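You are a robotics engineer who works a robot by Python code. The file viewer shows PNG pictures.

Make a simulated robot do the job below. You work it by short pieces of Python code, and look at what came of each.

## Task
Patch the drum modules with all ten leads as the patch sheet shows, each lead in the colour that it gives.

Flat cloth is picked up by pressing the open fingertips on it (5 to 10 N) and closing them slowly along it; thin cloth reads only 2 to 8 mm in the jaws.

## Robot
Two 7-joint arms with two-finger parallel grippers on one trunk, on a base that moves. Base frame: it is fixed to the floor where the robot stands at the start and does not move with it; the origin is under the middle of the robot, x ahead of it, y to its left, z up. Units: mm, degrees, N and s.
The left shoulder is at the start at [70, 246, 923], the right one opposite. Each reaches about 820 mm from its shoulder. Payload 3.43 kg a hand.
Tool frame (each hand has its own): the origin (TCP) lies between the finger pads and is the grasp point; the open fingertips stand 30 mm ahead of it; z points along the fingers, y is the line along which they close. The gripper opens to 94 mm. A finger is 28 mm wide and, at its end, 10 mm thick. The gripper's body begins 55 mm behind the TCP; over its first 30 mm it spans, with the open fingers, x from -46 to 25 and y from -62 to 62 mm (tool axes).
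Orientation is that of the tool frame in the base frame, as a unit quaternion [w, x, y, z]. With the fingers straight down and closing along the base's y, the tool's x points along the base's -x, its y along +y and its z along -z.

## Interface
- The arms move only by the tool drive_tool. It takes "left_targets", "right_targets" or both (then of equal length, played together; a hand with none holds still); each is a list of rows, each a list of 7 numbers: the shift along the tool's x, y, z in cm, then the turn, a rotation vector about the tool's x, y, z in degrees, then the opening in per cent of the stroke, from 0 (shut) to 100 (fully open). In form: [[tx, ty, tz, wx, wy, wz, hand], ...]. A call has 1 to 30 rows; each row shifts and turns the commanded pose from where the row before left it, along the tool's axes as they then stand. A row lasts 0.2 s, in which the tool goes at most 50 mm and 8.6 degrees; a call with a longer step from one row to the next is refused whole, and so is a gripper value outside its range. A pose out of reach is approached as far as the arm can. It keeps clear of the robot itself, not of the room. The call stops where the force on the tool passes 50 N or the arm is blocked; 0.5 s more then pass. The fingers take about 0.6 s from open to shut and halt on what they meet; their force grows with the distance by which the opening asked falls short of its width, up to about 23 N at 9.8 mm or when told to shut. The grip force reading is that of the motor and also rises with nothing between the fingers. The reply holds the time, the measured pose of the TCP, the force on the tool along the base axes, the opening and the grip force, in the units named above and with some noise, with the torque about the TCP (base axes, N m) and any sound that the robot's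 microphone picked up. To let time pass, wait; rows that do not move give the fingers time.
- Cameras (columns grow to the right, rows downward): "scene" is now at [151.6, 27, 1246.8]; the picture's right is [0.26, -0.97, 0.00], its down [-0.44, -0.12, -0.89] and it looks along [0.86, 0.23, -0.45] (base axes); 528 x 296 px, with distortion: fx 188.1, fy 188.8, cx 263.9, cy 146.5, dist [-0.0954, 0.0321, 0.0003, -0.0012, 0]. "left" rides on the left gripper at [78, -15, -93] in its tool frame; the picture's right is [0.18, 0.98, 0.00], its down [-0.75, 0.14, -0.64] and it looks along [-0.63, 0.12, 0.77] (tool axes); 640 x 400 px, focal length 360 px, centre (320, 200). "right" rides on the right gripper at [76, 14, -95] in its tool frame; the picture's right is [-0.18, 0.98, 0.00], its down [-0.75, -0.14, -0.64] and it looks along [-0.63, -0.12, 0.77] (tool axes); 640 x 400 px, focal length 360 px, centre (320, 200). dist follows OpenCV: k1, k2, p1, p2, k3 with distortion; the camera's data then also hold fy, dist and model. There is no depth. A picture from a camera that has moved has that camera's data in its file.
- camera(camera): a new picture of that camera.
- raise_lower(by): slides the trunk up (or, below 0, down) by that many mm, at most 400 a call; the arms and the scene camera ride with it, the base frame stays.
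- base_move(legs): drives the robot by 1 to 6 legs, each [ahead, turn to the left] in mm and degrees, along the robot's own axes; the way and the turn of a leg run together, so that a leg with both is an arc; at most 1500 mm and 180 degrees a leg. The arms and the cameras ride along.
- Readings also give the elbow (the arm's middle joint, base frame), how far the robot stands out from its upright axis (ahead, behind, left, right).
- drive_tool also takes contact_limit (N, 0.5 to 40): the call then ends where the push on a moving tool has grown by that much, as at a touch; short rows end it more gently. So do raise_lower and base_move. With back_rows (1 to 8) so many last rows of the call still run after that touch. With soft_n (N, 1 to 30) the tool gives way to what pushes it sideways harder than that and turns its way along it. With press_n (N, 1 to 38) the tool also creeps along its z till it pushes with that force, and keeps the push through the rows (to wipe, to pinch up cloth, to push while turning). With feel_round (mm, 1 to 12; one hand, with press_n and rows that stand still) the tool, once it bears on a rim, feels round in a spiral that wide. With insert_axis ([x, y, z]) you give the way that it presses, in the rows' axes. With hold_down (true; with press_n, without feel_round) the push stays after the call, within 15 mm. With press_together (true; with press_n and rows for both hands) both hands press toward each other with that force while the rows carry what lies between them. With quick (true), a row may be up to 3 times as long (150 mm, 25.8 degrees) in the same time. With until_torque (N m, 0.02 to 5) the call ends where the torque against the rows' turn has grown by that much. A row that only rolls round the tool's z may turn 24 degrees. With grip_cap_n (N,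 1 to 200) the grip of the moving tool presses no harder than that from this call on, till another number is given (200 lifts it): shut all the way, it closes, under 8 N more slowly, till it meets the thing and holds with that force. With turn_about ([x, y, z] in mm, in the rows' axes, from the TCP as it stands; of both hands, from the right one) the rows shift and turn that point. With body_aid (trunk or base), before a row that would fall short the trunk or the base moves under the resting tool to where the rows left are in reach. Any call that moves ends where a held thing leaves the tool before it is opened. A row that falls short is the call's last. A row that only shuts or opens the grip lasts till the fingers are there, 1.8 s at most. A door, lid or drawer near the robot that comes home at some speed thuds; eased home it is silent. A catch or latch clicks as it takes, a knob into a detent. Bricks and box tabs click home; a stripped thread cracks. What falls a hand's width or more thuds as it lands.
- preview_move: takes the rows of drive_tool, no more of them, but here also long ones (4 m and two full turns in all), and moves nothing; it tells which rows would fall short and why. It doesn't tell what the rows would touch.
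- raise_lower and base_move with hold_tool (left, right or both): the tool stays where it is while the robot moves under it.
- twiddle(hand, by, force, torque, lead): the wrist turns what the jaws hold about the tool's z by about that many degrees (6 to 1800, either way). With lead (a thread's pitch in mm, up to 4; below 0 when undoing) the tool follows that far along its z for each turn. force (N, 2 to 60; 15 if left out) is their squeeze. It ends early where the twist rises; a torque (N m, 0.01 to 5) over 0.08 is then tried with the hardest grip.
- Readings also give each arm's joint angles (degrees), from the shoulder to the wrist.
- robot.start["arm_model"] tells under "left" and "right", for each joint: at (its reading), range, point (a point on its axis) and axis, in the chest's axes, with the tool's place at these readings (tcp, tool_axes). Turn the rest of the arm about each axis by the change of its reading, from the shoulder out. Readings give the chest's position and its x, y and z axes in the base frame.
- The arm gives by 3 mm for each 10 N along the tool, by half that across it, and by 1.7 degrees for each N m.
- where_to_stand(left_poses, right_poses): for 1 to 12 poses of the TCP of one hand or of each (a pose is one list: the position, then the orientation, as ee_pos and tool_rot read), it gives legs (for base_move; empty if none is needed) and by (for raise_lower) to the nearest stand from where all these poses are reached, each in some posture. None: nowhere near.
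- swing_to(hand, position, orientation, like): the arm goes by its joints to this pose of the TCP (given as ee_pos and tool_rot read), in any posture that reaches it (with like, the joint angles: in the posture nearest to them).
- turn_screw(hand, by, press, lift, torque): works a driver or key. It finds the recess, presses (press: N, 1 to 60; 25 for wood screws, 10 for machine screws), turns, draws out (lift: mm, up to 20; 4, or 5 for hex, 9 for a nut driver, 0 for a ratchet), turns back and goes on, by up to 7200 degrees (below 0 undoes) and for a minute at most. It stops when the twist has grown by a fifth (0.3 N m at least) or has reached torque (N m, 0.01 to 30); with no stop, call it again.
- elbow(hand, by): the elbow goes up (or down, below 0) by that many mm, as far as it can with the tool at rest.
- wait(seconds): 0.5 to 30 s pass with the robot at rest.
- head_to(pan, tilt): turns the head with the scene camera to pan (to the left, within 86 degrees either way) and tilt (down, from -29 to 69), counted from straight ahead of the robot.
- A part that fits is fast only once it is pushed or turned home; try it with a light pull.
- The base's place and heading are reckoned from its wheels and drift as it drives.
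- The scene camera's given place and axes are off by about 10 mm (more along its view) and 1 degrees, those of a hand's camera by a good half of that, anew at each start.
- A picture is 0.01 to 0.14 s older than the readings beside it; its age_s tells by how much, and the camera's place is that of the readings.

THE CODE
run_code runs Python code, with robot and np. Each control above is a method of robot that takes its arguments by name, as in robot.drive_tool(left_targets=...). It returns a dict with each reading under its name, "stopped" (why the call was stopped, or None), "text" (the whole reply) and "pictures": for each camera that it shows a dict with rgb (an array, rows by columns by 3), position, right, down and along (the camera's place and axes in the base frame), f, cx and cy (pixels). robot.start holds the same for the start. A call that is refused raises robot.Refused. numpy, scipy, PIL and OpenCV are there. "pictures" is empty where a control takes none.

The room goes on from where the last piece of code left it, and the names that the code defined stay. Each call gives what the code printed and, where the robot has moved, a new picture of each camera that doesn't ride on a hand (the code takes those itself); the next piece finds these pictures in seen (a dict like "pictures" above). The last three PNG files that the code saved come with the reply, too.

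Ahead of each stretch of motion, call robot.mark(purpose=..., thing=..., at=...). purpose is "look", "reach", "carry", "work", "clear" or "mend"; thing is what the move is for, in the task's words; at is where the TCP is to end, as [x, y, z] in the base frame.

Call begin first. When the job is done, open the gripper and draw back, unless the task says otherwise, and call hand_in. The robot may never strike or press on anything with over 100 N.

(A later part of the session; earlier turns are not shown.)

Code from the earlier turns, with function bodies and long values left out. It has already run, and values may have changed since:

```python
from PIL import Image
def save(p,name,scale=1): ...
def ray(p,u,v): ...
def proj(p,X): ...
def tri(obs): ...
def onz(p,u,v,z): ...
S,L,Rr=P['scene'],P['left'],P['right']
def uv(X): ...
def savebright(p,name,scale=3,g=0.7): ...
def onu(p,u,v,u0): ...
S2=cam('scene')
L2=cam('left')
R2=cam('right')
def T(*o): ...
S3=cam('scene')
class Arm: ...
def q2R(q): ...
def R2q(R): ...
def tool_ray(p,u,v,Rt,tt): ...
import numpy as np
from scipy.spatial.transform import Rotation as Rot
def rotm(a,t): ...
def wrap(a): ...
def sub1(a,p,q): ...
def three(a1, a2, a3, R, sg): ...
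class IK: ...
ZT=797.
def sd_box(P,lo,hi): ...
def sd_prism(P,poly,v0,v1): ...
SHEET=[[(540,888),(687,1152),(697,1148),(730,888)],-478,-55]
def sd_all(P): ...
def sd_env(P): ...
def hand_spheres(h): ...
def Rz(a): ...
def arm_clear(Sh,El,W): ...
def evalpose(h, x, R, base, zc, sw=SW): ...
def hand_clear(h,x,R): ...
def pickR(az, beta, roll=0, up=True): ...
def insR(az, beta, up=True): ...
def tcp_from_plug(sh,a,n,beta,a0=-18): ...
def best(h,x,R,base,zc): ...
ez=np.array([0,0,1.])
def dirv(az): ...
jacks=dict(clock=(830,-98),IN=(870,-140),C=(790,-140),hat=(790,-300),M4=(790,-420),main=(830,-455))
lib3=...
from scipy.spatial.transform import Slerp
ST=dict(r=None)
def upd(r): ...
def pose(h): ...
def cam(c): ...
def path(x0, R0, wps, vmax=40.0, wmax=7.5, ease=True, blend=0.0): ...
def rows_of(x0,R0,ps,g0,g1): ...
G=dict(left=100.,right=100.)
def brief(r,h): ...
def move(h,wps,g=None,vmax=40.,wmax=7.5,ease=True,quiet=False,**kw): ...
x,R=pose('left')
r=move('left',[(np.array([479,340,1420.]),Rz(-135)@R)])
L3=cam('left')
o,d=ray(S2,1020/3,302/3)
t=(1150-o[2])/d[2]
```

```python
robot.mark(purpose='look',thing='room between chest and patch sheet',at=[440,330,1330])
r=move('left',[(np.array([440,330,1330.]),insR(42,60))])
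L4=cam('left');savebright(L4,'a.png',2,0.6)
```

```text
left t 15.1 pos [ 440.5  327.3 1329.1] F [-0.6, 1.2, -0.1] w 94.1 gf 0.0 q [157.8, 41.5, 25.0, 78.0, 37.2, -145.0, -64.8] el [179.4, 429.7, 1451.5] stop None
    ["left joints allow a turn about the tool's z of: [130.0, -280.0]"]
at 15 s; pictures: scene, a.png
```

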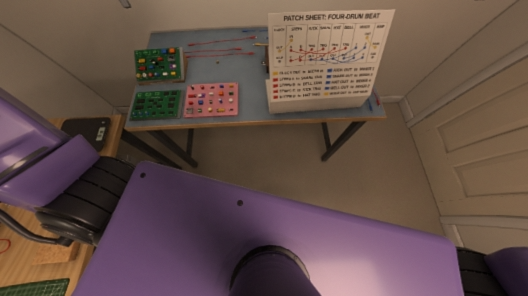

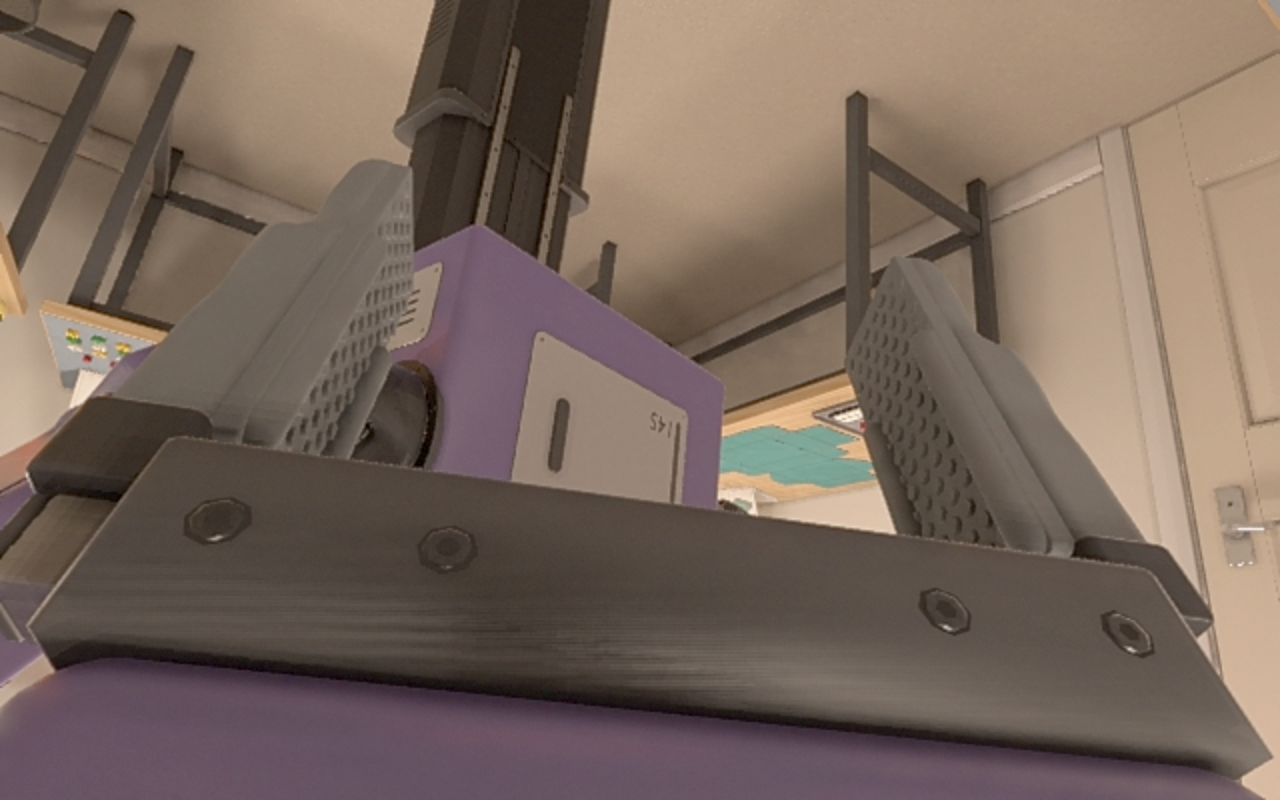

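```python
print(tri([(L3,410/2,461/2),(L4,480/2,224/2)]))
for u,v in [(480,224),(723,380)]:
    o,d=ray(L4,u/2,v/2);print([o+d*(x-o[0])/d[0] for x in (110,133,140)])
o,d=ray(L4,400/2,130/2);print([o+d*(y-o[1])/d[1] for y in (110,125)])
print(tri([(L3,365/2,412/2),(L4,395/2,130/2)]))
print('other bench leg',uv(onz(L4,857/2,93/2,0)),uv(onz(L4,610/2,243/2,0)))
```

```text
(array([ 132.1,  164.7, 1091.2]), [2.91, 2.91])
[array([ 110. ,  146.6, 1073.2]), array([ 133. ,  161.8, 1090.2]), array([ 140. ,  166.5, 1095.4])]
[array([ 110. , -191.6, 1074.5]), array([ 133. , -157.3, 1091.4]), array([ 140. , -146.8, 1096.5])]
[array([-133.2,  110. ,  843.9]), array([-101.2,  125. ,  870. ])]
(array([ 45.9, 189. , 990.4]), [8.1, 8.1])
other bench leg [-326.4 -884.3    0. ] [-1322.   -772.6     0. ]
at 15 s; pictures: none, as the robot has not moved
```

```python
print(ST['r']['chest position'],ST['r']['trunk travel left (down, up)'])
SHEET[0]=[(538,888),(690,1153),(708,1150),(715,888)]
def vert(az):  # tool down, tool x at azimuth az
    x=dirv(az);z=-ez;return np.stack([x,np.cross(z,x),z],1)
plugs=dict(r1R=(908,-8,-90),r2R=(946,58,-90),r3R=(1030,-18,-90),r3L=(1002,345,90),y1L=(972,-12,90),y2L=(932,-122,90),b3L=(1020,-70,90),b2L=(1045,-155,90),b1L=(1088,58,90),y1R=(975,-370,-90),y2R=(930,-480,-90),b3R=(1020,-430,-90),b2R=(1045,-510,-90),rRf=(915,-570,0),rRn=(545,-580,180))
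for base in [(475,-120,0),(475,-200,0)]:
  for h in ['left','right']:
    zc=1255
    print(h,base)
    print('  ',' '.join(k+':'+best(h,np.array([u,v,ZT+31]),vert(az),base,zc).strip() for k,(u,v,az) in plugs.items()))
    print('  ',' '.join(k+':'+best(h,np.array([u,v,ZT+31]),vert(az+180),base,zc).strip() for k,(u,v,az) in plugs.items()))
    for az in (0,90,-90):
        print('  ',az,' '.join(k+':'+best(h,np.array([u,v,887]),vert(az),base,zc).strip() for k,(u,v) in jacks.items()))
```

```text
[0.5, -0.6, 1253.5] [-833.0, 7.0]
left (475, -120, 0)
   r1R:117/41/-114 r2R:124/47/-102 r3R:40/14/-66 r3L:68/27/-96 y1L:98/33/-119 y2L:106/36/-119 b3L:50/34/-119 b2L:25/ 9/-119 b1L:-18/28/-119 y1R:-- y2R:-- b3R:-- b2R:-- rRf:-- rRn:--
   r1R:117/41/-114 r2R:124/47/-102 r3R:40/33/-119 r3L:68/27/-96 y1L:98/33/-119 y2L:106/36/-119 b3L:50/18/-42 b2L:25/ 9/-119 b1L:-18/27/-119 y1R:-- y2R:-- b3R:-- b2R:-- rRf:-- rRn:--
   0 clock:65/33/-102 IN:103/35/-78 C:25/32/-119 hat:25/ 9/-108 M4:-- main:--
   90 clock:65/33/-102 IN:103/35/-78 C:25/32/-119 hat:25/ 9/-108 M4:-- main:--
   -90 clock:65/33/-102 IN:103/35/-78 C:25/29/-119 hat:25/ 9/-108 M4:-- main:--
right (475, -120, 0)
   r1R:20/ 5/54 r2R:-- r3R:-- r3L:-- y1L:3/ 0/48 y2L:47/15/36 b3L:7/ 3/36 b2L:25/10/24 b1L:-- y1R:67/23/0 y2R:73/47/12 b3R:50/19/-18 b2R:25/18/-42 rRf:72/32/18 rRn:62/13/-24
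   r1R:20/ 5/54 r2R:-- r3R:-- r3L:-- y1L:3/ 0/48 y2L:47/15/36 b3L:7/ 3/36 b2L:25/10/24 b1L:-- y1R:67/23/0 y2R:73/47/12 b3R:50/19/-18 b2R:25/18/-42 rRf:73/54/6 rRn:43/13/-54
   0 clock:65/20/48 IN:70/24/42 C:25/ 8/24 hat:25/11/6 M4:25/ 9/-24 main:65/20/-18
   90 clock:65/20/48 IN:70/24/42 C:25/ 8/24 hat:25/11/6 M4:25/ 9/-24 main:65/20/-18
   -90 clock:65/20/48 IN:70/24/42 C:25/ 8/24 hat:25/11/6 M4:25/ 9/-18 main:65/20/0
left (475, -200, 0)
   r1R:117/41/-102 r2R:124/45/-96 r3R:40/15/-119 r3L:68/26/-96 y1L:98/38/-108 y2L:98/49/-84 b3L:50/31/-119 b2L:25/28/-119 b1L:-18/23/-119 y1R:-- y2R:-- b3R:-- b2R:-- rRf:-- rRn:--
   r1R:117/41/-102 r2R:124/45/-96 r3R:40/26/-119 r3L:68/26/-96 y1L:98/38/-108 y2L:98/49/-84 b3L:50/17/-54 b2L:25/10/-119 b1L:-18/23/-119 y1R:-- y2R:-- b3R:-- b2R:-- rRf:-- rRn:--
   0 clock:65/24/-78 IN:101/34/-48 C:25/21/-108 hat:25/26/-114 M4:-31/ 0/-102 main:--
   90 clock:65/24/-78 IN:101/34/-48 C:25/21/-108 hat:25/26/-114 M4:-31/ 0/-102 main:--
   -90 clock:65/24/-78 IN:101/34/-48 C:25/21/-108 hat:25/26/-114 M4:-31/ 0/-102 main:--
right (475, -200, 0)
   r1R:-- r2R:-- r3R:-- r3L:-- y1L:-- y2L:26/ 8/48 b3L:-- b2L:-22/ 0/42 b1L:-- y1R:64/22/12 y2R:72/32/6 b3R:50/17/-6 b2R:25/10/-36 rRf:78/42/54 rRn:16/ 3/-78
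   r1R:-- r2R:-- r3R:-- r3L:-- y1L:-- y2L:26/ 8/48 b3L:-- b2L:-22/ 0/42 b1L:-- y1R:64/22/12 y2R:72/32/6 b3R:50/17/-6 b2R:25/10/-36 rRf:78/46/54 rRn:16/ 3/-78
   0 clock:44/13/59 IN:52/18/54 C:25/ 9/42 hat:25/ 9/12 M4:25/10/-6 main:65/17/-6
   90 clock:44/13/59 IN:52/18/54 C:25/ 9/42 hat:25/ 9/12 M4:25/10/-6 main:65/17/-6
   -90 clock:44/13/59 IN:52/18/54 C:25/ 9/42 hat:25/ 9/12 M4:25/10/-6 main:65/17/0
at 15 s; pictures: none, as the robot has not moved
```

```python
lib4='''
def move2(tl,tr,gl=None,gr=None,vmax=40.,wmax=7.5,quiet=False,**kw):
    # both hands together; tl,tr lists of waypoints (or None)
    pl={};n=0
    for h,t in (('left',tl),('right',tr)):
        if t is None: continue
        x0,R0=pose(h);pl[h]=(x0,R0,t);n=max(n,len(path(x0,R0,t,vmax,wmax)))
    args={}
    for h,g in (('left',gl),('right',gr)):
        if h not in pl: continue
        x0,R0,t=pl[h];lo,hi=0.001,1.
        ps=path(x0,R0,t,vmax,wmax)
        if len(ps)<n:
            for _ in range(30):
                f=(lo+hi)/2;p2=path(x0,R0,t,vmax*f,wmax*f)
                if len(p2)>n: lo=f
                else:
                    hi=f;ps=p2
                    if len(p2)==n: break
        g1=G[h] if g is None else g
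        rows=rows_of(x0,R0,ps,G[h],g1);G[h]=g1
        rows+=[[0,0,0,0,0,0,g1]]*(n-len(rows));args[h+'_targets']=rows
    for i in range(0,n,30):
        r=upd(robot.drive_tool(**{k:v[i:i+30] for k,v in args.items()},**kw))
        if r['stopped']: break
    if not quiet:
        for h in pl: brief(r,h)
    return r
def lean(az,tilt):
    # tool x at azimuth az; tool z tipped toward az by tilt (deg)
    a=dirv(az);b=np.radians(tilt);z=a*np.sin(b)-ez*np.cos(b);x=a*np.cos(b)+ez*np.sin(b)
    return np.stack([x,np.cross(z,x),z],1)
'''
open('lib4.py','w').write(lib4);exec(lib4)
from scipy.optimize import fsolve
def drive_end(legs,p=(0,0,-17.6-0.2)):
    u,v,h=p;tr=[]
    for d,t in legs:
        for k in range(50):
            h+=t/100;u+=d/50*np.cos(np.radians(h));v+=d/50*np.sin(np.radians(h));h+=t/100;tr.append((u,v,h))
    return np.array(tr)
sol=fsolve(lambda z:drive_end([[z[0],z[1]],[z[0],18.3-z[1]]])[-1][:2]-np.array([440,-140]),[230,-8])
legs=[[float(sol[0]),float(sol[1])],[float(sol[0]),float(18.3-sol[1])]];print(legs,drive_end(legs)[::10])
robot.mark(purpose='reach',thing='leads behind the case',at=[449,-250,1265])
r=move2([(np.array([440,215,1250.]),lean(0,20))],[(np.array([400,-165,1350.]),lean(90,0)),(np.array([440,-260,1270.]),lean(0,20))])
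print(r['text'])
```

```text
[[232.80302117696914, -8.81192933515214], [232.80302117696914, 27.11192933515214]] [[   4.4   -1.4  -18. ]
 [  48.5  -16.5  -19.7]
 [  92.1  -32.9  -21.5]
 [ 135.1  -50.6  -23.3]
 [ 177.6  -69.6  -25. ]
 [ 219.5  -90.   -26.1]
 [ 262.2 -108.4  -20.6]
 [ 306.5 -122.8  -15.2]
 [ 351.9 -132.8   -9.8]
 [ 398.1 -138.6   -4.4]]
left t 20.7 pos [ 441.1  217.7 1250.2] F [0.1, 0.4, 1.0] w 94.1 gf 0.1 q [154.4, 56.6, 52.5, 122.8, -41.2, -95.5, -94.7] el [165.3, 474.5, 1407.8] stop None
    ["left joints allow a turn about the tool's z of: [90.0, -270.0]", "right joints allow a turn about the tool's z of: [160.0, -190.0]"]
right t 20.7 pos [ 441.2 -261.4 1272.6] F [0.0, -0.6, -0.5] w 94.0 gf 0.0 q [150.0, 65.8, 60.2, 120.3, 72.9, 107.2, 16.1] el [155.9, -502.0, 1370.4] stop None
    ["left joints allow a turn about the tool's z of: [90.0, -270.0]", "right joints allow a turn about the tool's z of: [160.0, -190.0]"]
clock: 20.7
left_ee_pos: [441.1, 217.7, 1250.2]
left_tool_rot: [-0.005, 0.985, 0.001, 0.173]
left_force: [0.1, 0.4, 1.0]
left_wrist_torque: [-0.01, -0.01, 0.01]
left_width: 94.1
left_finger_force: 0.1
left_joint angles: [154.4, 56.6, 52.5, 122.8, -41.2, -95.5, -94.7]
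left_elbow: [165.3, 474.5, 1407.8]
right_ee_pos: [441.2, -261.4, 1272.6]
right_tool_rot: [-0.003, 0.985, 0.0, 0.174]
right_force: [0.0, -0.6, -0.5]
right_wrist_torque: [-0.01, 0.0, 0.01]
right_width: 94.0
right_finger_force: 0.0
right_joint angles: [150.0, 65.8, 60.2, 120.3, 72.9, 107.2, 16.1]
right_elbow: [155.9, -502.0, 1370.4]
left joints allow a turn about the tool's z of: [90.0, -270.0]
right joints allow a turn about the tool's z of: [160.0, -190.0]
trunk travel left (down, up): [-833.0, 7.0]
robot x, y, heading: [-1.1, 0.5, -0.2]
stands out: [500.0, 272.0, 551.0, 574.0]
chest position: [-0.3, -0.2, 1252.3]
chest axes: [[1.0, 0.0, -0.0002], [0.0, 1.0, 0.0002], [0.0002, -0.0002, 1.0]]
head pan, tilt: [14.9, 68.7]
at 21 s; pictures: scene
```

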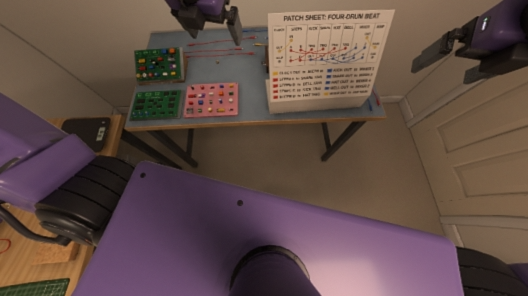

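```python
sol=fsolve(lambda z:drive_end([[z[0],z[1]],[z[0],18.3-z[1]]])[-1][:2]-np.array([475,-175]),[230,-8])
legs=[[float(sol[0]),float(sol[1])],[float(sol[0]),float(18.3-sol[1])]];print(legs)
tr=drive_end(legs)
# chest corner and hand clearance on the way
mn=[]
for u,v,hd in tr:
    o=np.array([u,v,0]);Rb=Rz(hd)
    pts=np.array([[133,162,1091],[133,-162,1091],[133,0,1091],[-40,110,790],[-40,-110,790],[451,218,1215],[451,-261,1238],[165,474,1340],[156,-502,1300]])@Rb.T+o
    mn.append(sd_env(pts))
print(np.min(mn,0))
robot.mark(purpose='reach',thing='drum modules and leads',at=[1000,-150,1272])
r=upd(robot.base_move(legs=legs));print(r['text'])
r=upd(robot.head_to(pan=0,tilt=58))
S5=cam('scene');L5=cam('left');R5=cam('right')
savebright(S5,'a.png',3);savebright(L5,'b.png',2);savebright(R5,'c.png',2)
```

```text
[[255.91224975557313, -13.950384676306015], [255.91224975557313, 32.25038467630601]]
[ 59.9  39.1  40.3  61.   59.   62.  102.3 330.9 252.3]
clock: 24.8
left_ee_pos: [852.4, 314.4, 1250.7]
left_tool_rot: [-0.03, 0.973, 0.15, 0.174]
left_force: [0.3, -0.4, 0.0]
left_wrist_torque: [0.03, 0.01, 0.0]
left_width: 94.1
left_finger_force: 0.0
left_joint angles: [154.6, 56.8, 52.4, 123.0, -41.6, -95.3, -94.7]
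left_elbow: [508.7, 481.3, 1404.8]
right_ee_pos: [997.4, -140.1, 1272.1]
right_tool_rot: [-0.027, 0.973, 0.15, 0.171]
right_force: [0.2, 0.4, 0.3]
right_wrist_torque: [0.03, 0.01, 0.01]
right_width: 94.0
right_finger_force: 0.0
right_joint angles: [150.0, 65.6, 60.1, 120.3, 72.9, 107.3, 16.0]
right_elbow: [797.7, -453.1, 1369.9]
trunk travel left (down, up): [-833.0, 7.0]
robot x, y, heading: [501.7, -23.0, 17.5]
stands out: [499.0, 272.0, 551.0, 574.0]
chest position: [498.3, -24.0, 1252.2]
chest axes: [[0.9536, 0.301, 0.0007], [-0.301, 0.9536, 0.0005], [-0.0005, -0.0007, 1.0]]
head pan, tilt: [14.9, 68.7]
at 26 s; pictures: scene, a.png, b.png, c.png
```

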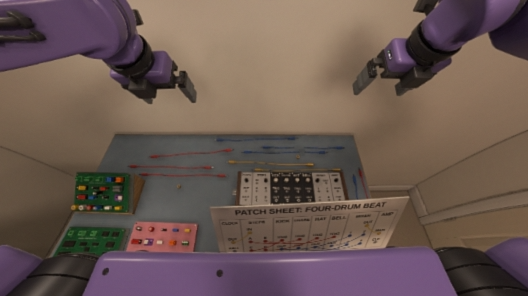

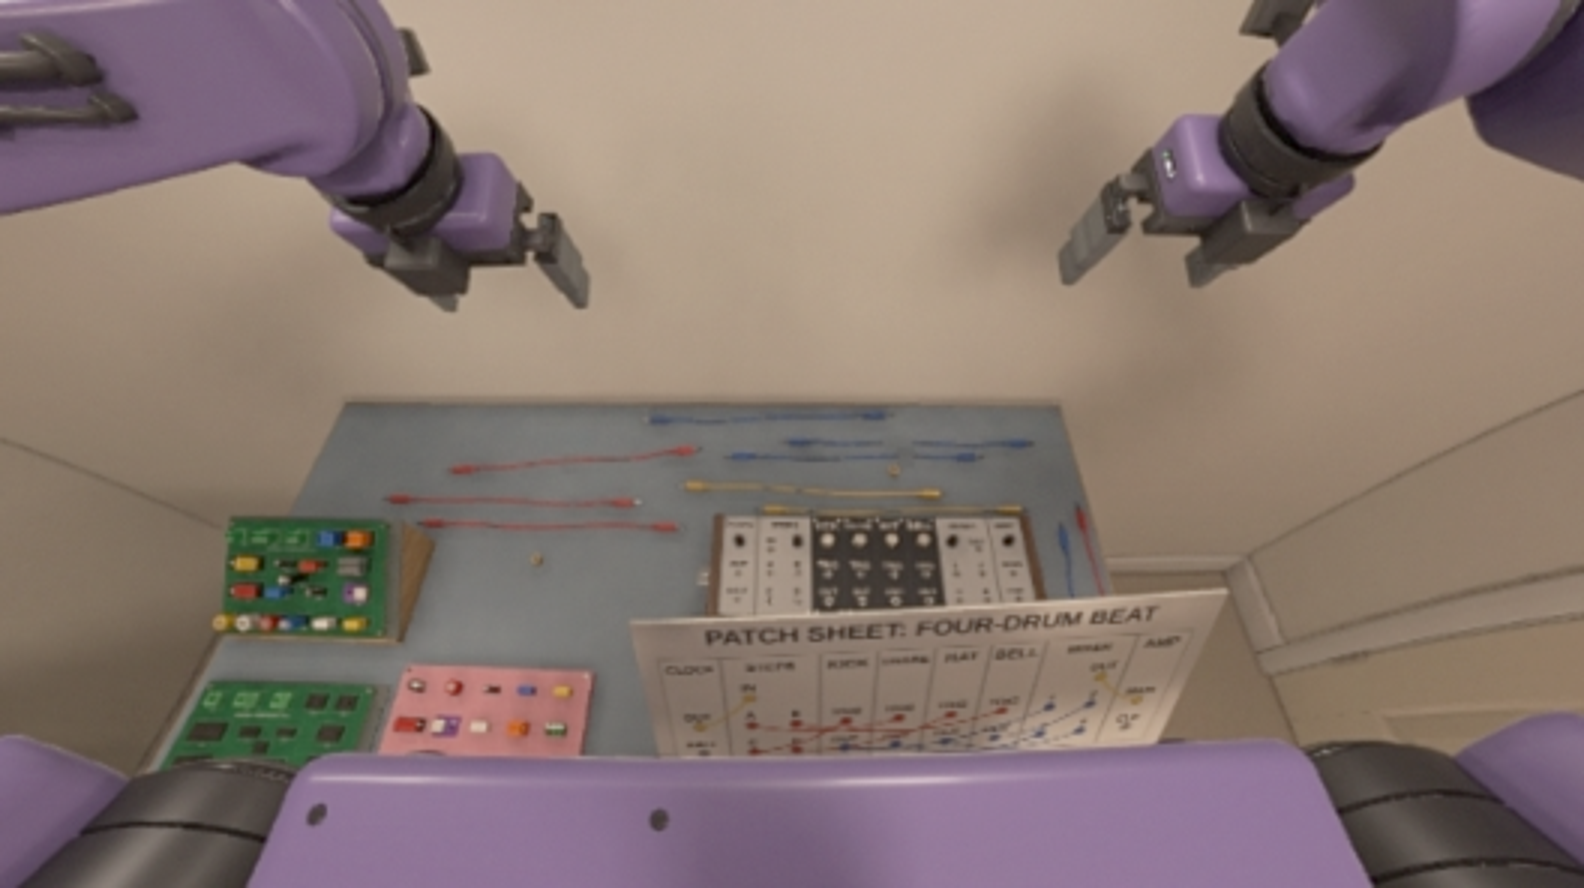

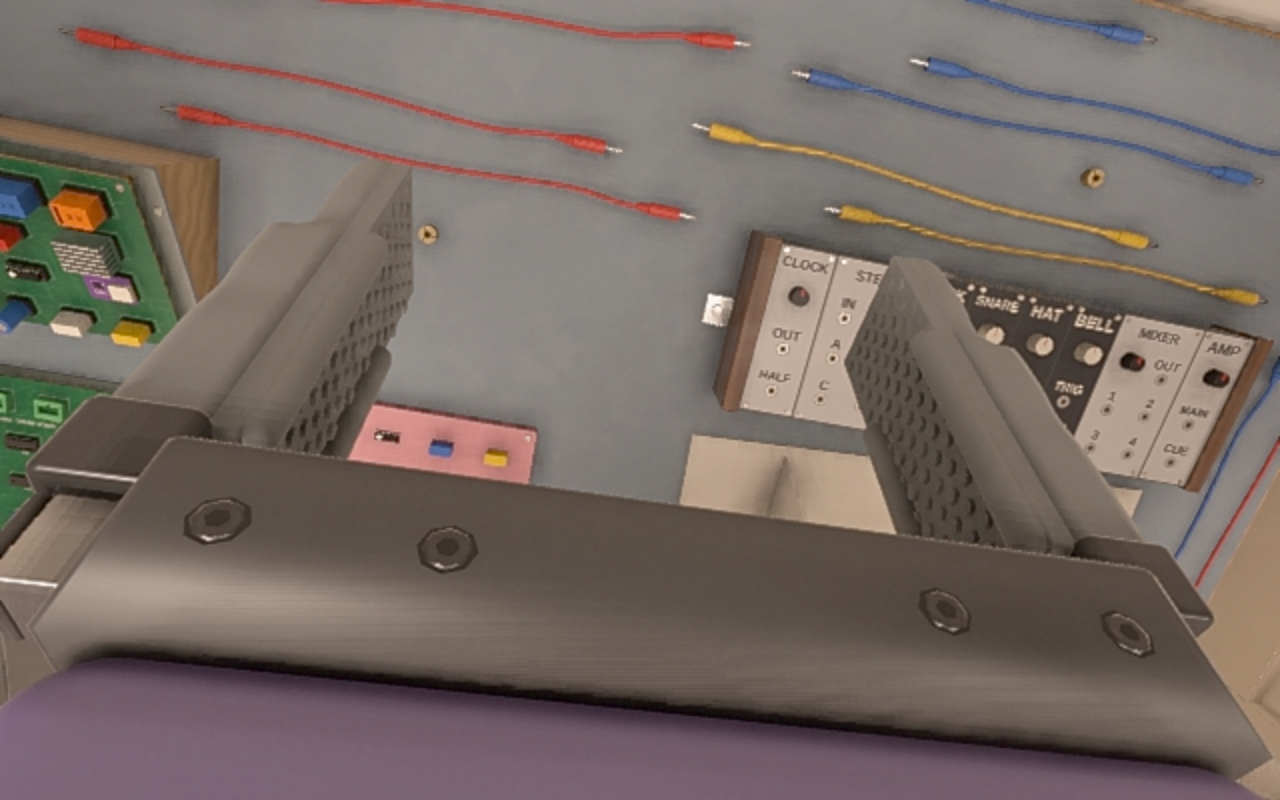

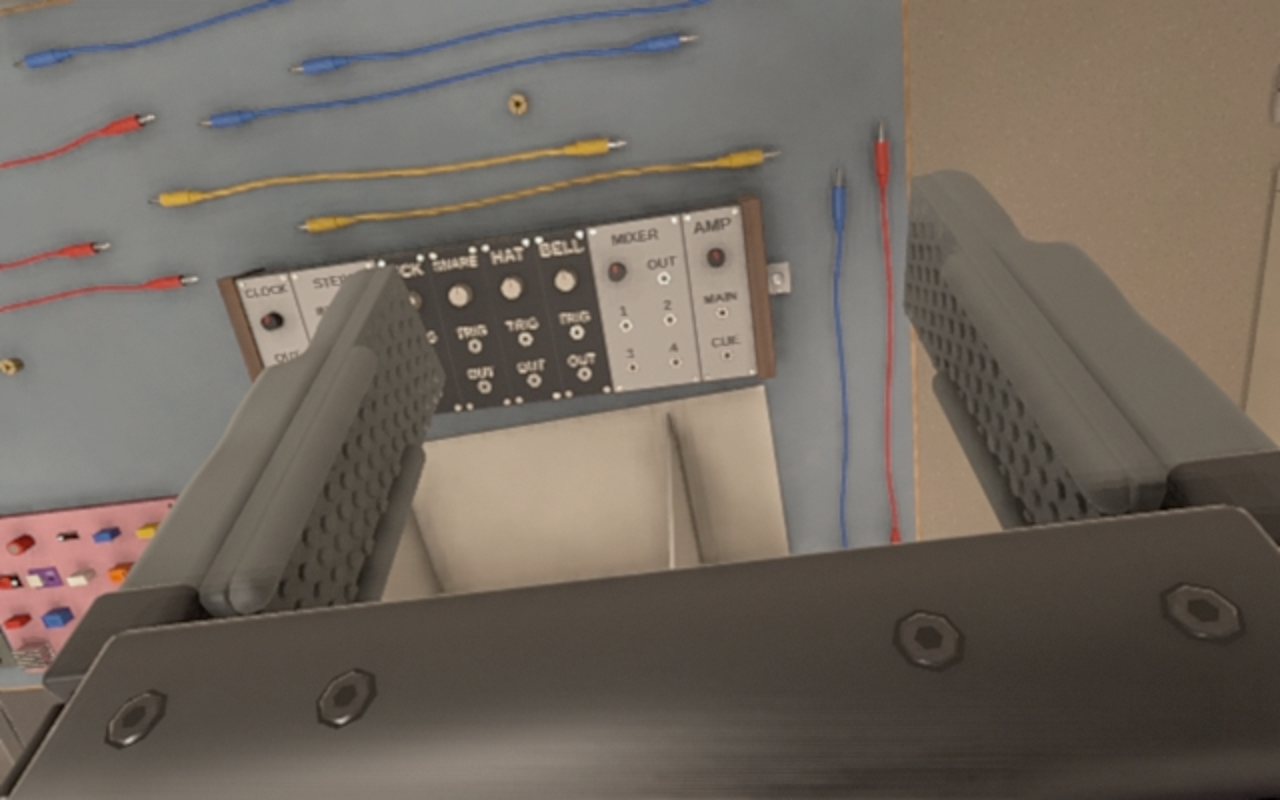

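```python
JL=dict(CLK=(783,349),HALF=(771,390),IN=(845,318),A=(833,358),C=(820,399),BT=(1063,401),M1=(1107,410),M2=(1145,417),M3=(1091,448),M4=(1128,455),MO=(1161,380),MAIN=(1188,425),CUE=(1170,463))
JR=dict(STr=(475,346),HT=(525,339),BT=(577,332),SO=(485,386),HO=(534,380),BO=(584,374),M1=(626,325),M2=(670,319),M3=(633,367),M4=(676,362),MO=(663,278),MAIN=(722,313),CUE=(727,355))
def c2(u,v): return ((u+0.5)/2-0.5,(v+0.5)/2-0.5)
for k in JL:
    if k in JR: print(k,T((L5,*c2(*JL[k])),(R5,*c2(*JR[k]))))
both=dict(r1=((668,212),(166,284)),r2=((590,146),(78,250)),r3=((716,41),(124,125)),y1L=((724,133),(175,199)),y2L=((858,215),(322,224)),b3L=((823,79),(229,119)),b2L=((942,67),(320,65)),b1L=((1130,35),(38,60)),y1R=((1135,240),(594,147)),y2R=((1245,297),(746,158)),b3R=((1239,177),(665,43)),brass2=((1094,177),(517,103)),brass1=((428,234),(11,366)),casefl=((752,231),(218,278)),casefr=((1271,339),(759,198)),casenr=((1196,491),(775,376)),standr=((1142,491),(764,386)),pink=((527,437),(169,505)))
for k,(a,b) in both.items(): print(k,T((L5,*c2(*a)),(R5,*c2(*b))))
Image.fromarray(R5['rgb']).crop((190,30,460,215)).resize((270*5,185*5),Image.BICUBIC).save('a.png')
Image.fromarray(L5['rgb']).crop((280,0,640,260)).resize((360*4,260*4),Image.BICUBIC).save('b.png')
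Image.fromarray(S5['rgb']).crop((120,120,400,220)).resize((280*5,100*5),Image.BICUBIC).save('c.png')
```

```text
BT (array([ 820.6, -340.7,  846. ]), [0.4, 0.4])
M1 (array([ 819.6, -379.6,  846.4]), [0.22, 0.22])
M2 (array([ 818.8, -414. ,  846.2]), [0.35, 0.35])
M3 (array([ 785.7, -379.1,  846.8]), [0.09, 0.09])
M4 (array([ 784.5, -413.2,  846.7]), [0.0, 0.0])
MO (array([ 850.8, -413.7,  846.4]), [0.4, 0.4])
MAIN (array([ 817.4, -453.8,  845.8]), [0.12, 0.12])
CUE (array([ 783.3, -453.2,  845.7]), [0.54, 0.54])
r1 (array([908.5,  -4.2, 819.1]), [1.28, 1.28])
r2 (array([945.7,  59.4, 818.7]), [0.26, 0.26])
r3 (array([1029.5,  -16.5,  813. ]), [0.77, 0.77])
y1L (array([970.8, -34.8, 812.9]), [0.13, 0.13])
y2L (array([ 931.8, -148.4,  813.1]), [0.13, 0.13])
b3L (array([1019.9,  -98.6,  808.1]), [0.55, 0.55])
b2L (array([1043.3, -182.6,  808. ]), [0.77, 0.77])
b1L (array([1030.5, -158.9, 1040.8]), [0.49, 0.49])
y1R (array([ 951.1, -375.7,  809.7]), [0.62, 0.62])
y2R (array([ 923.5, -487.9,  809.7]), [0.9, 0.9])
b3R (array([1011.3, -440.2,  808.3]), [1.3, 1.3])
brass2 (array([ 991.1, -324.3,  808.9]), [1.14, 1.14])
brass1 (array([862.7, 167.5, 817.3]), [1.68, 1.68])
casefl (array([907.4, -64.7, 839.4]), [1.02, 1.02])
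casefr (array([ 896.7, -491.4,  844.1]), [0.33, 0.33])
casenr (array([ 761.2, -488. ,  845.4]), [0.14, 0.14])
standr (array([ 738.5, -481. ,  802.7]), [0.18, 0.18])
pink (array([712.8,  76.4, 819.3]), [2.34, 2.34])
at 26 s; pictures: a.png, b.png, c.png
```

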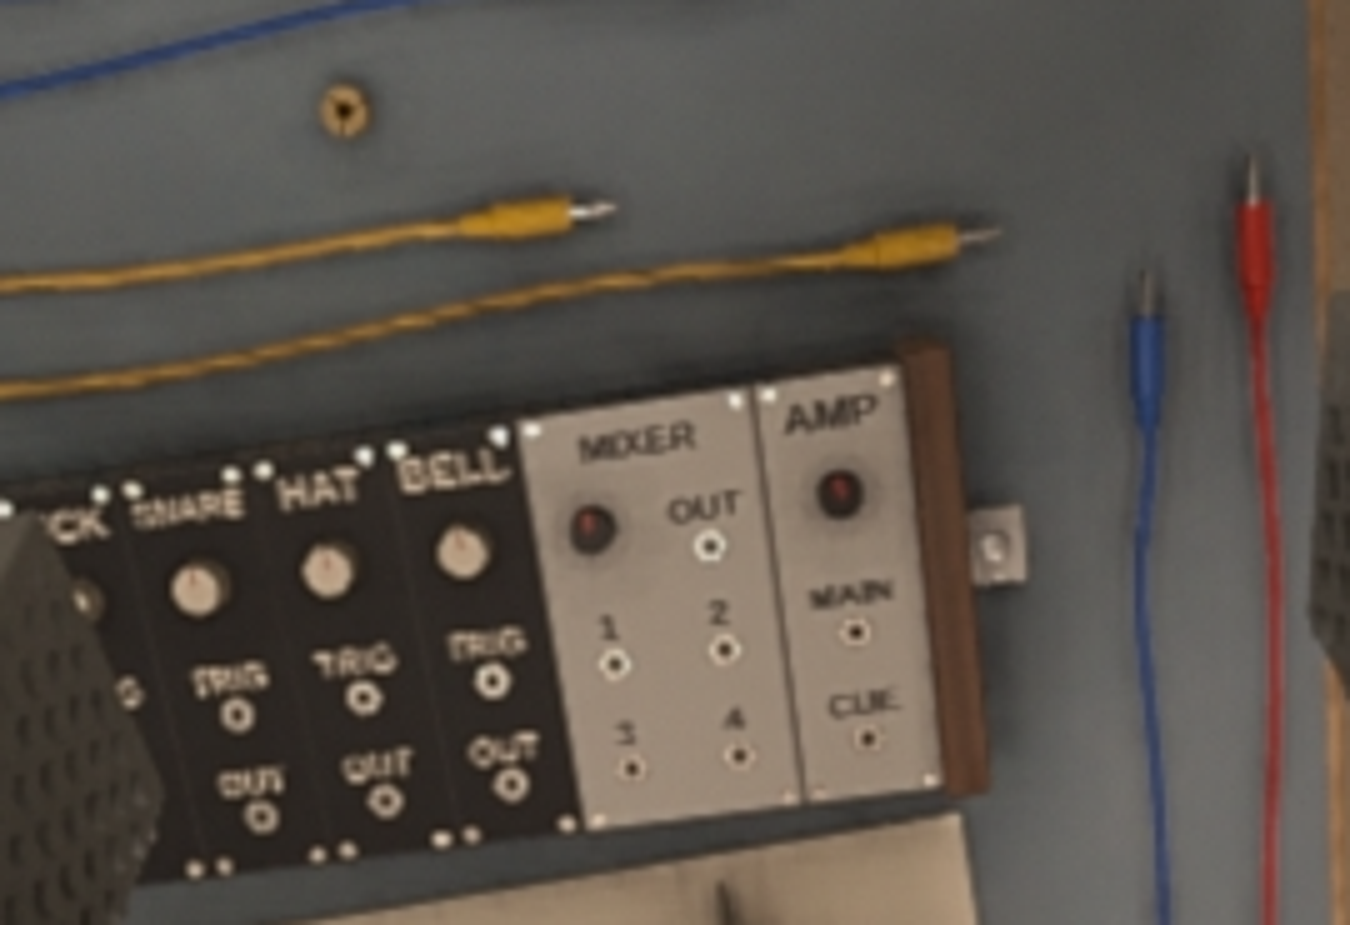

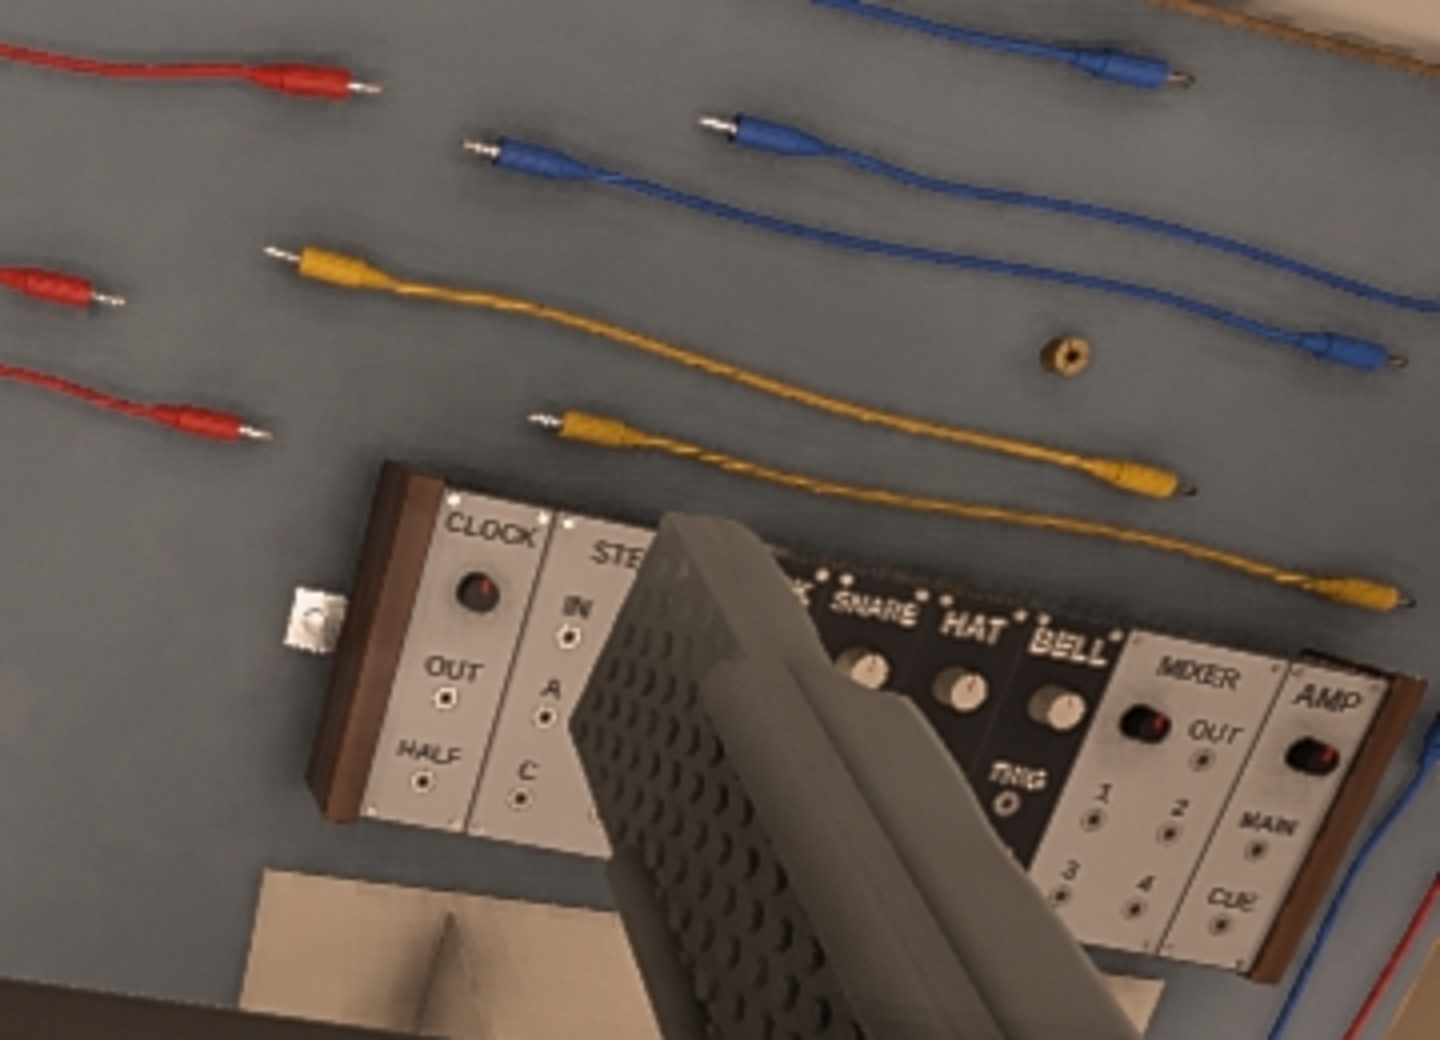

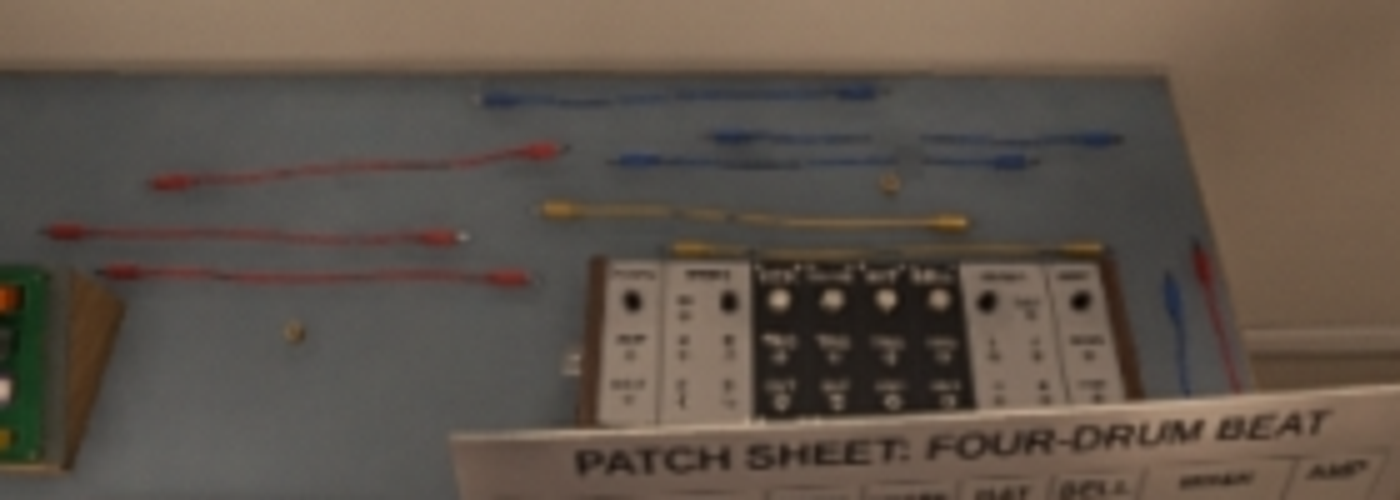

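```python
from PIL import ImageDraw
def bright(p,g=0.7):
    a=p['rgb']/255.;a=a/max(np.percentile(a,99.5),0.3)
    return np.clip(a**g*255,0,255).astype(np.uint8)
def crop(p,box,s=6,g=0.7,marks=None,lines=None,grid=0):
    im=Image.fromarray(bright(p,g)).crop(box);im=im.resize((int(im.width*s),int(im.height*s)),Image.BICUBIC);d=ImageDraw.Draw(im)
    f=lambda u,v:((u+0.5-box[0])*s,(v+0.5-box[1])*s)
    if grid:
        for u in range(-(-box[0]//grid)*grid,box[2],grid):
            x,_=f(u,0);d.line([x,0,x,6],fill='cyan');d.text((x+2,6),str(u),fill='cyan')
        for v in range(-(-box[1]//grid)*grid,box[3],grid):
            _,y=f(0,v);d.line([0,y,6,y],fill='cyan');d.text((8,y-4),str(v),fill='cyan')
    for m in (marks if marks is not None else []):
        x,y=f(m[0],m[1]);c=m[2] if len(m)>2 else 'lime';d.line([x-5,y,x+5,y],fill=c);d.line([x,y-5,x,y+5],fill=c)
        if len(m)>3: d.text((x+6,y+3),m[3],fill=c)
    for l in (lines or []):
        d.line([f(*q) for q in l[0]],fill=l[1])
    return im
def tile(ims,cols,name):
    w=max(i.width for i in ims);h=max(i.height for i in ims);rows=-(-len(ims)//cols)
    o=Image.new('RGB',(w*cols,h*rows))
    for k,i in enumerate(ims): o.paste(i,((k%cols)*w,(k//cols)*h))
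    o.save(name)
FC=dict(left=[(205.3,83.7),(205.7,144.5),(446.5,127.5),(421.8,180.3),(108.3,260),(223.3,274.5),(472,305),(563.5,316)],
        right=[(196,133),(222,188.5),(455.5,88.5),(451,148),(67.5,359),(173,349),(464,320),(601,306)])
ims=[]
for h,ps in (('left',[L3,L2]),('right',[R2,Rr])):
    for k,(u,v) in enumerate(FC[h]):
        p=ps[0] if k not in (1,) or h=='right' else ps[1]
        ims.append(crop(p,(int(u)-20,int(v)-20,int(u)+20,int(v)+20),8,0.6,marks=[(u,v)]))
tile(ims,4,'a.png')
```

```text
at 26 s; pictures: a.png
```

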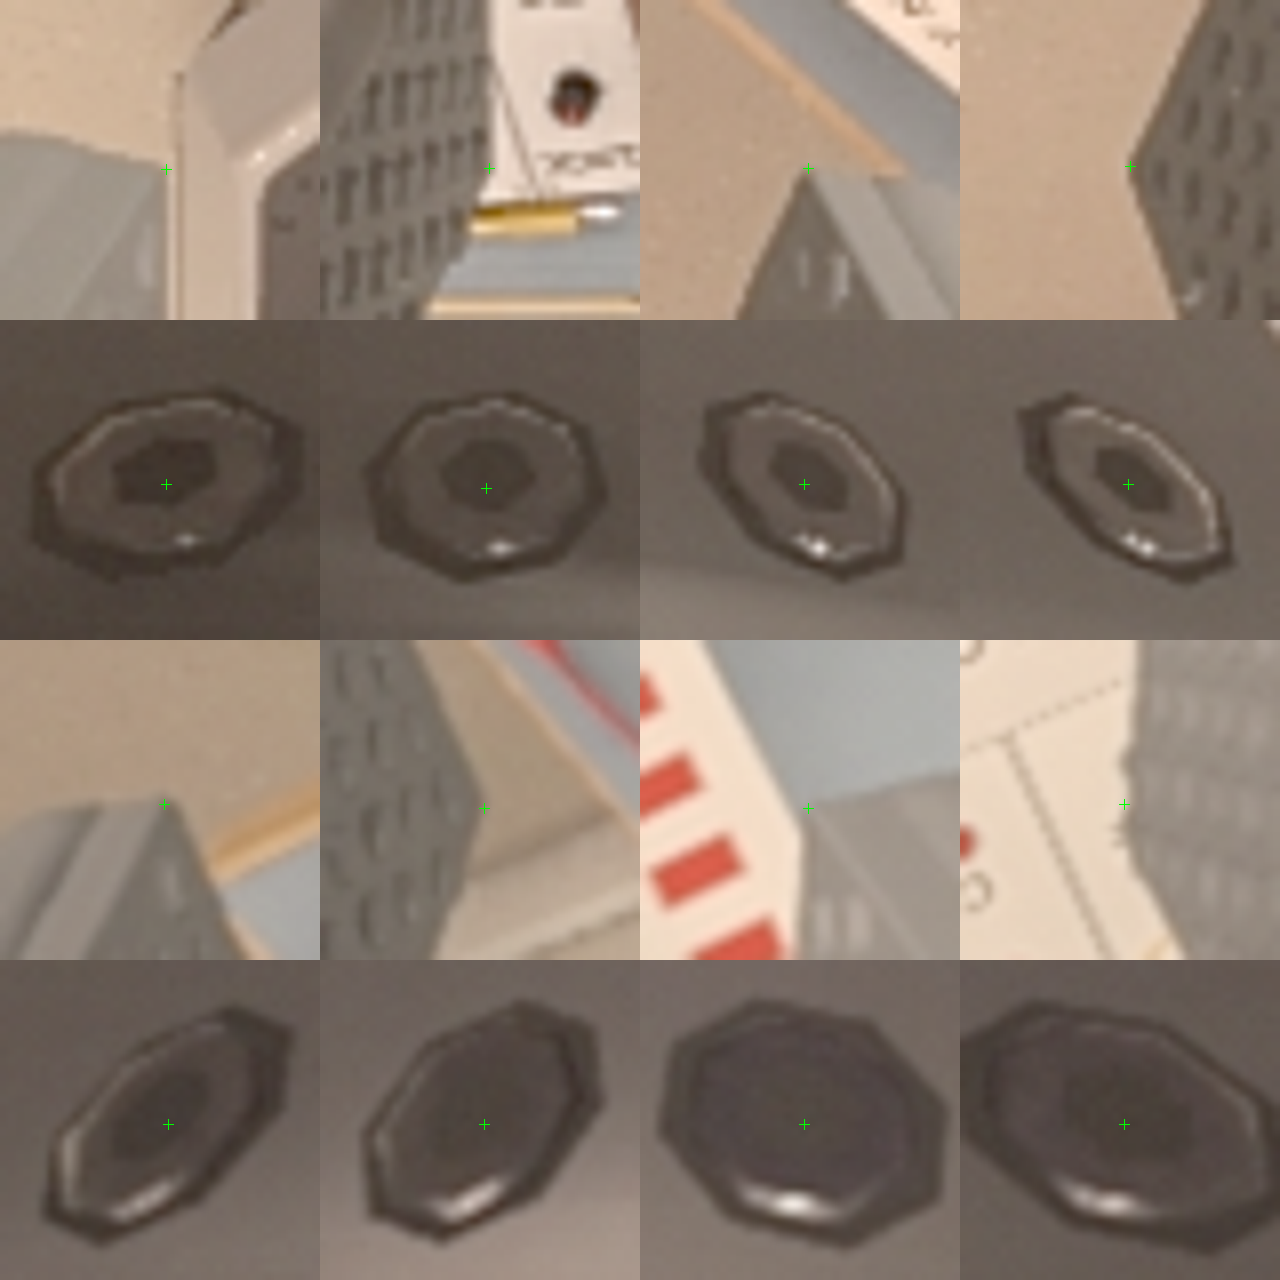

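```python
from scipy.optimize import least_squares, minimize
RT=Rz(17.6)   # table frame axes in the base frame
def camR(p):
    return Rot.from_matrix(np.stack([p['right'],p['down'],p['along']],1)).as_matrix()
for p,c in ((L,'left'),(Rr,'right')):
    p['c']=c;p['tt']=np.array(robot.start[c+'_ee_pos']);p['Rt']=q2R(robot.start[c+'_tool_rot'])
L2['c']='left';R2['c']='right'
MN={}
for h,ps in (('left',[L,L3,L4,L5]),('right',[Rr,R5])):
    ts=[p['Rt'].T@(p['position']-p['tt']) for p in ps];Rs=Rot.from_matrix([p['Rt'].T@camR(p) for p in ps])
    print(h,np.round(ts,2).tolist(),np.round(np.degrees((Rs*Rs.mean().inv()).magnitude()),3).tolist())
    MN[h]=(np.mean(ts,0),Rs.mean().as_matrix())
FC=dict(left=[(205.5,83.3),(205.9,144.0),(446.5,127.5),(421.8,180.3),(108.2,258.4),(223.6,273.0),(472.6,304.3),(564,315.3)],
        right=[(197,132.3),(222,188.5),(454.6,88.3),(451.2,150),(66.5,358),(172,347.7),(464.2,318.2),(601.8,304.2)])
DL=dict(left=np.zeros(6),right=np.zeros(6))   # shift (camera axes), rotvec deg
def camT(p,d=None):
    # corrected camera pose in the table frame
    d=DL[p['c']] if d is None else d
    if '_R' not in p: p['_R']=RT.T@camR(p);p['_o']=RT.T@np.array(p['position'])
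    return p['_o']+p['_R']@d[:3],p['_R']@Rot.from_rotvec(np.radians(d[3:])).as_matrix()
def mount(h,d=None):
    d=DL[h] if d is None else d
    t,R=MN[h];return t+R@d[:3],R@Rot.from_rotvec(np.radians(d[3:])).as_matrix()
def pin(o,R,X,f=359.8):
    c=(np.atleast_2d(X)-o)@R;return np.stack([c[:,0]/c[:,2]*f+319.5,c[:,1]/c[:,2]*f+199.5],1)
def pj(p,X): return pin(*camT(p),X)
def rayT(p,u,v):
    o,R=camT(p);d=R@np.array([(u-319.5)/359.8,(v-199.5)/359.8,1]);return o,d/np.linalg.norm(d)
def onzT(p,u,v,z):
    o,d=rayT(p,u,v);return o+d*(z-o[2])/d[2]
def triT(obs):
    A=np.zeros((3,3));b=np.zeros(3);Rr_=[]
    for p,u,v in obs:
        o,d=rayT(p,u,v);M=np.eye(3)-np.outer(d,d);A+=M;b+=M@o;Rr_.append((o,M))
    X=np.linalg.solve(A,b);return X,[round(float(np.linalg.norm(M@(X-o))),2) for o,M in Rr_]
def fpts(g,w=94.):
    hw,zt,e,xs,zs,y1,y2=g
    y=w/2+e
    return np.array([(hw,-y,zt),(-hw,-y,zt),(hw,y,zt),(-hw,y,zt),(xs,-y1,zs),(xs,-y2,zs),(xs,y2,zs),(xs,y1,zs)])
def res(z):
    r=[]
    for i,h in enumerate(('left','right')):
        d=z[6*i:6*i+6]
        r+=list(((pin(*mount(h,d),fpts(z[12:]))-FC[h])/np.array([.6,1,.6,1,.6,.6,.6,.6])[:,None]).ravel())+list(d[:3]/4)+list(d[3:]/0.5)
    g=z[12:];r+=[(g[0]-14)/1,(g[1]-30)/1,g[2]/1]
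    return np.array(r)
s=least_squares(res,np.r_[np.zeros(12),14,30,0,20,-62,40,20])
np.set_printoptions(precision=2,suppress=True,linewidth=160)
print(s.x,s.fun)
```

```text
left [[77.4, -13.3, -93.9], [77.93, -12.93, -93.42], [76.27, -14.79, -94.97], [78.52, -14.54, -92.82]] [0.085, 0.088, 0.173, 0.076]
right [[73.5, 14.4, -95.2], [75.55, 13.53, -94.19]] [0.099, 0.099]
[ -1.94   7.12  -2.05   0.06  -0.12  -0.52  -3.43  -0.43   5.32  -0.18   0.24   0.09  13.31  30.11   0.52  24.16 -62.7   39.68  21.77] [ 0.24 -0.09  0.36  0.13 -0.46  0.14  0.   -0.6  -0.08  0.29 -0.06 -0.04  0.13 -0.4   0.01  0.26 -0.49  1.78 -0.51  0.13 -0.25 -1.04 -0.16  0.47 -0.13 -1.45
  0.6  -0.53 -0.05  1.93  0.13  0.46 -0.07 -0.14 -0.19 -0.24 -0.02 -0.12 -0.86 -0.11  1.33 -0.35  0.48  0.18 -0.69  0.11  0.52]
at 26 s; pictures: none, as the robot has not moved
```

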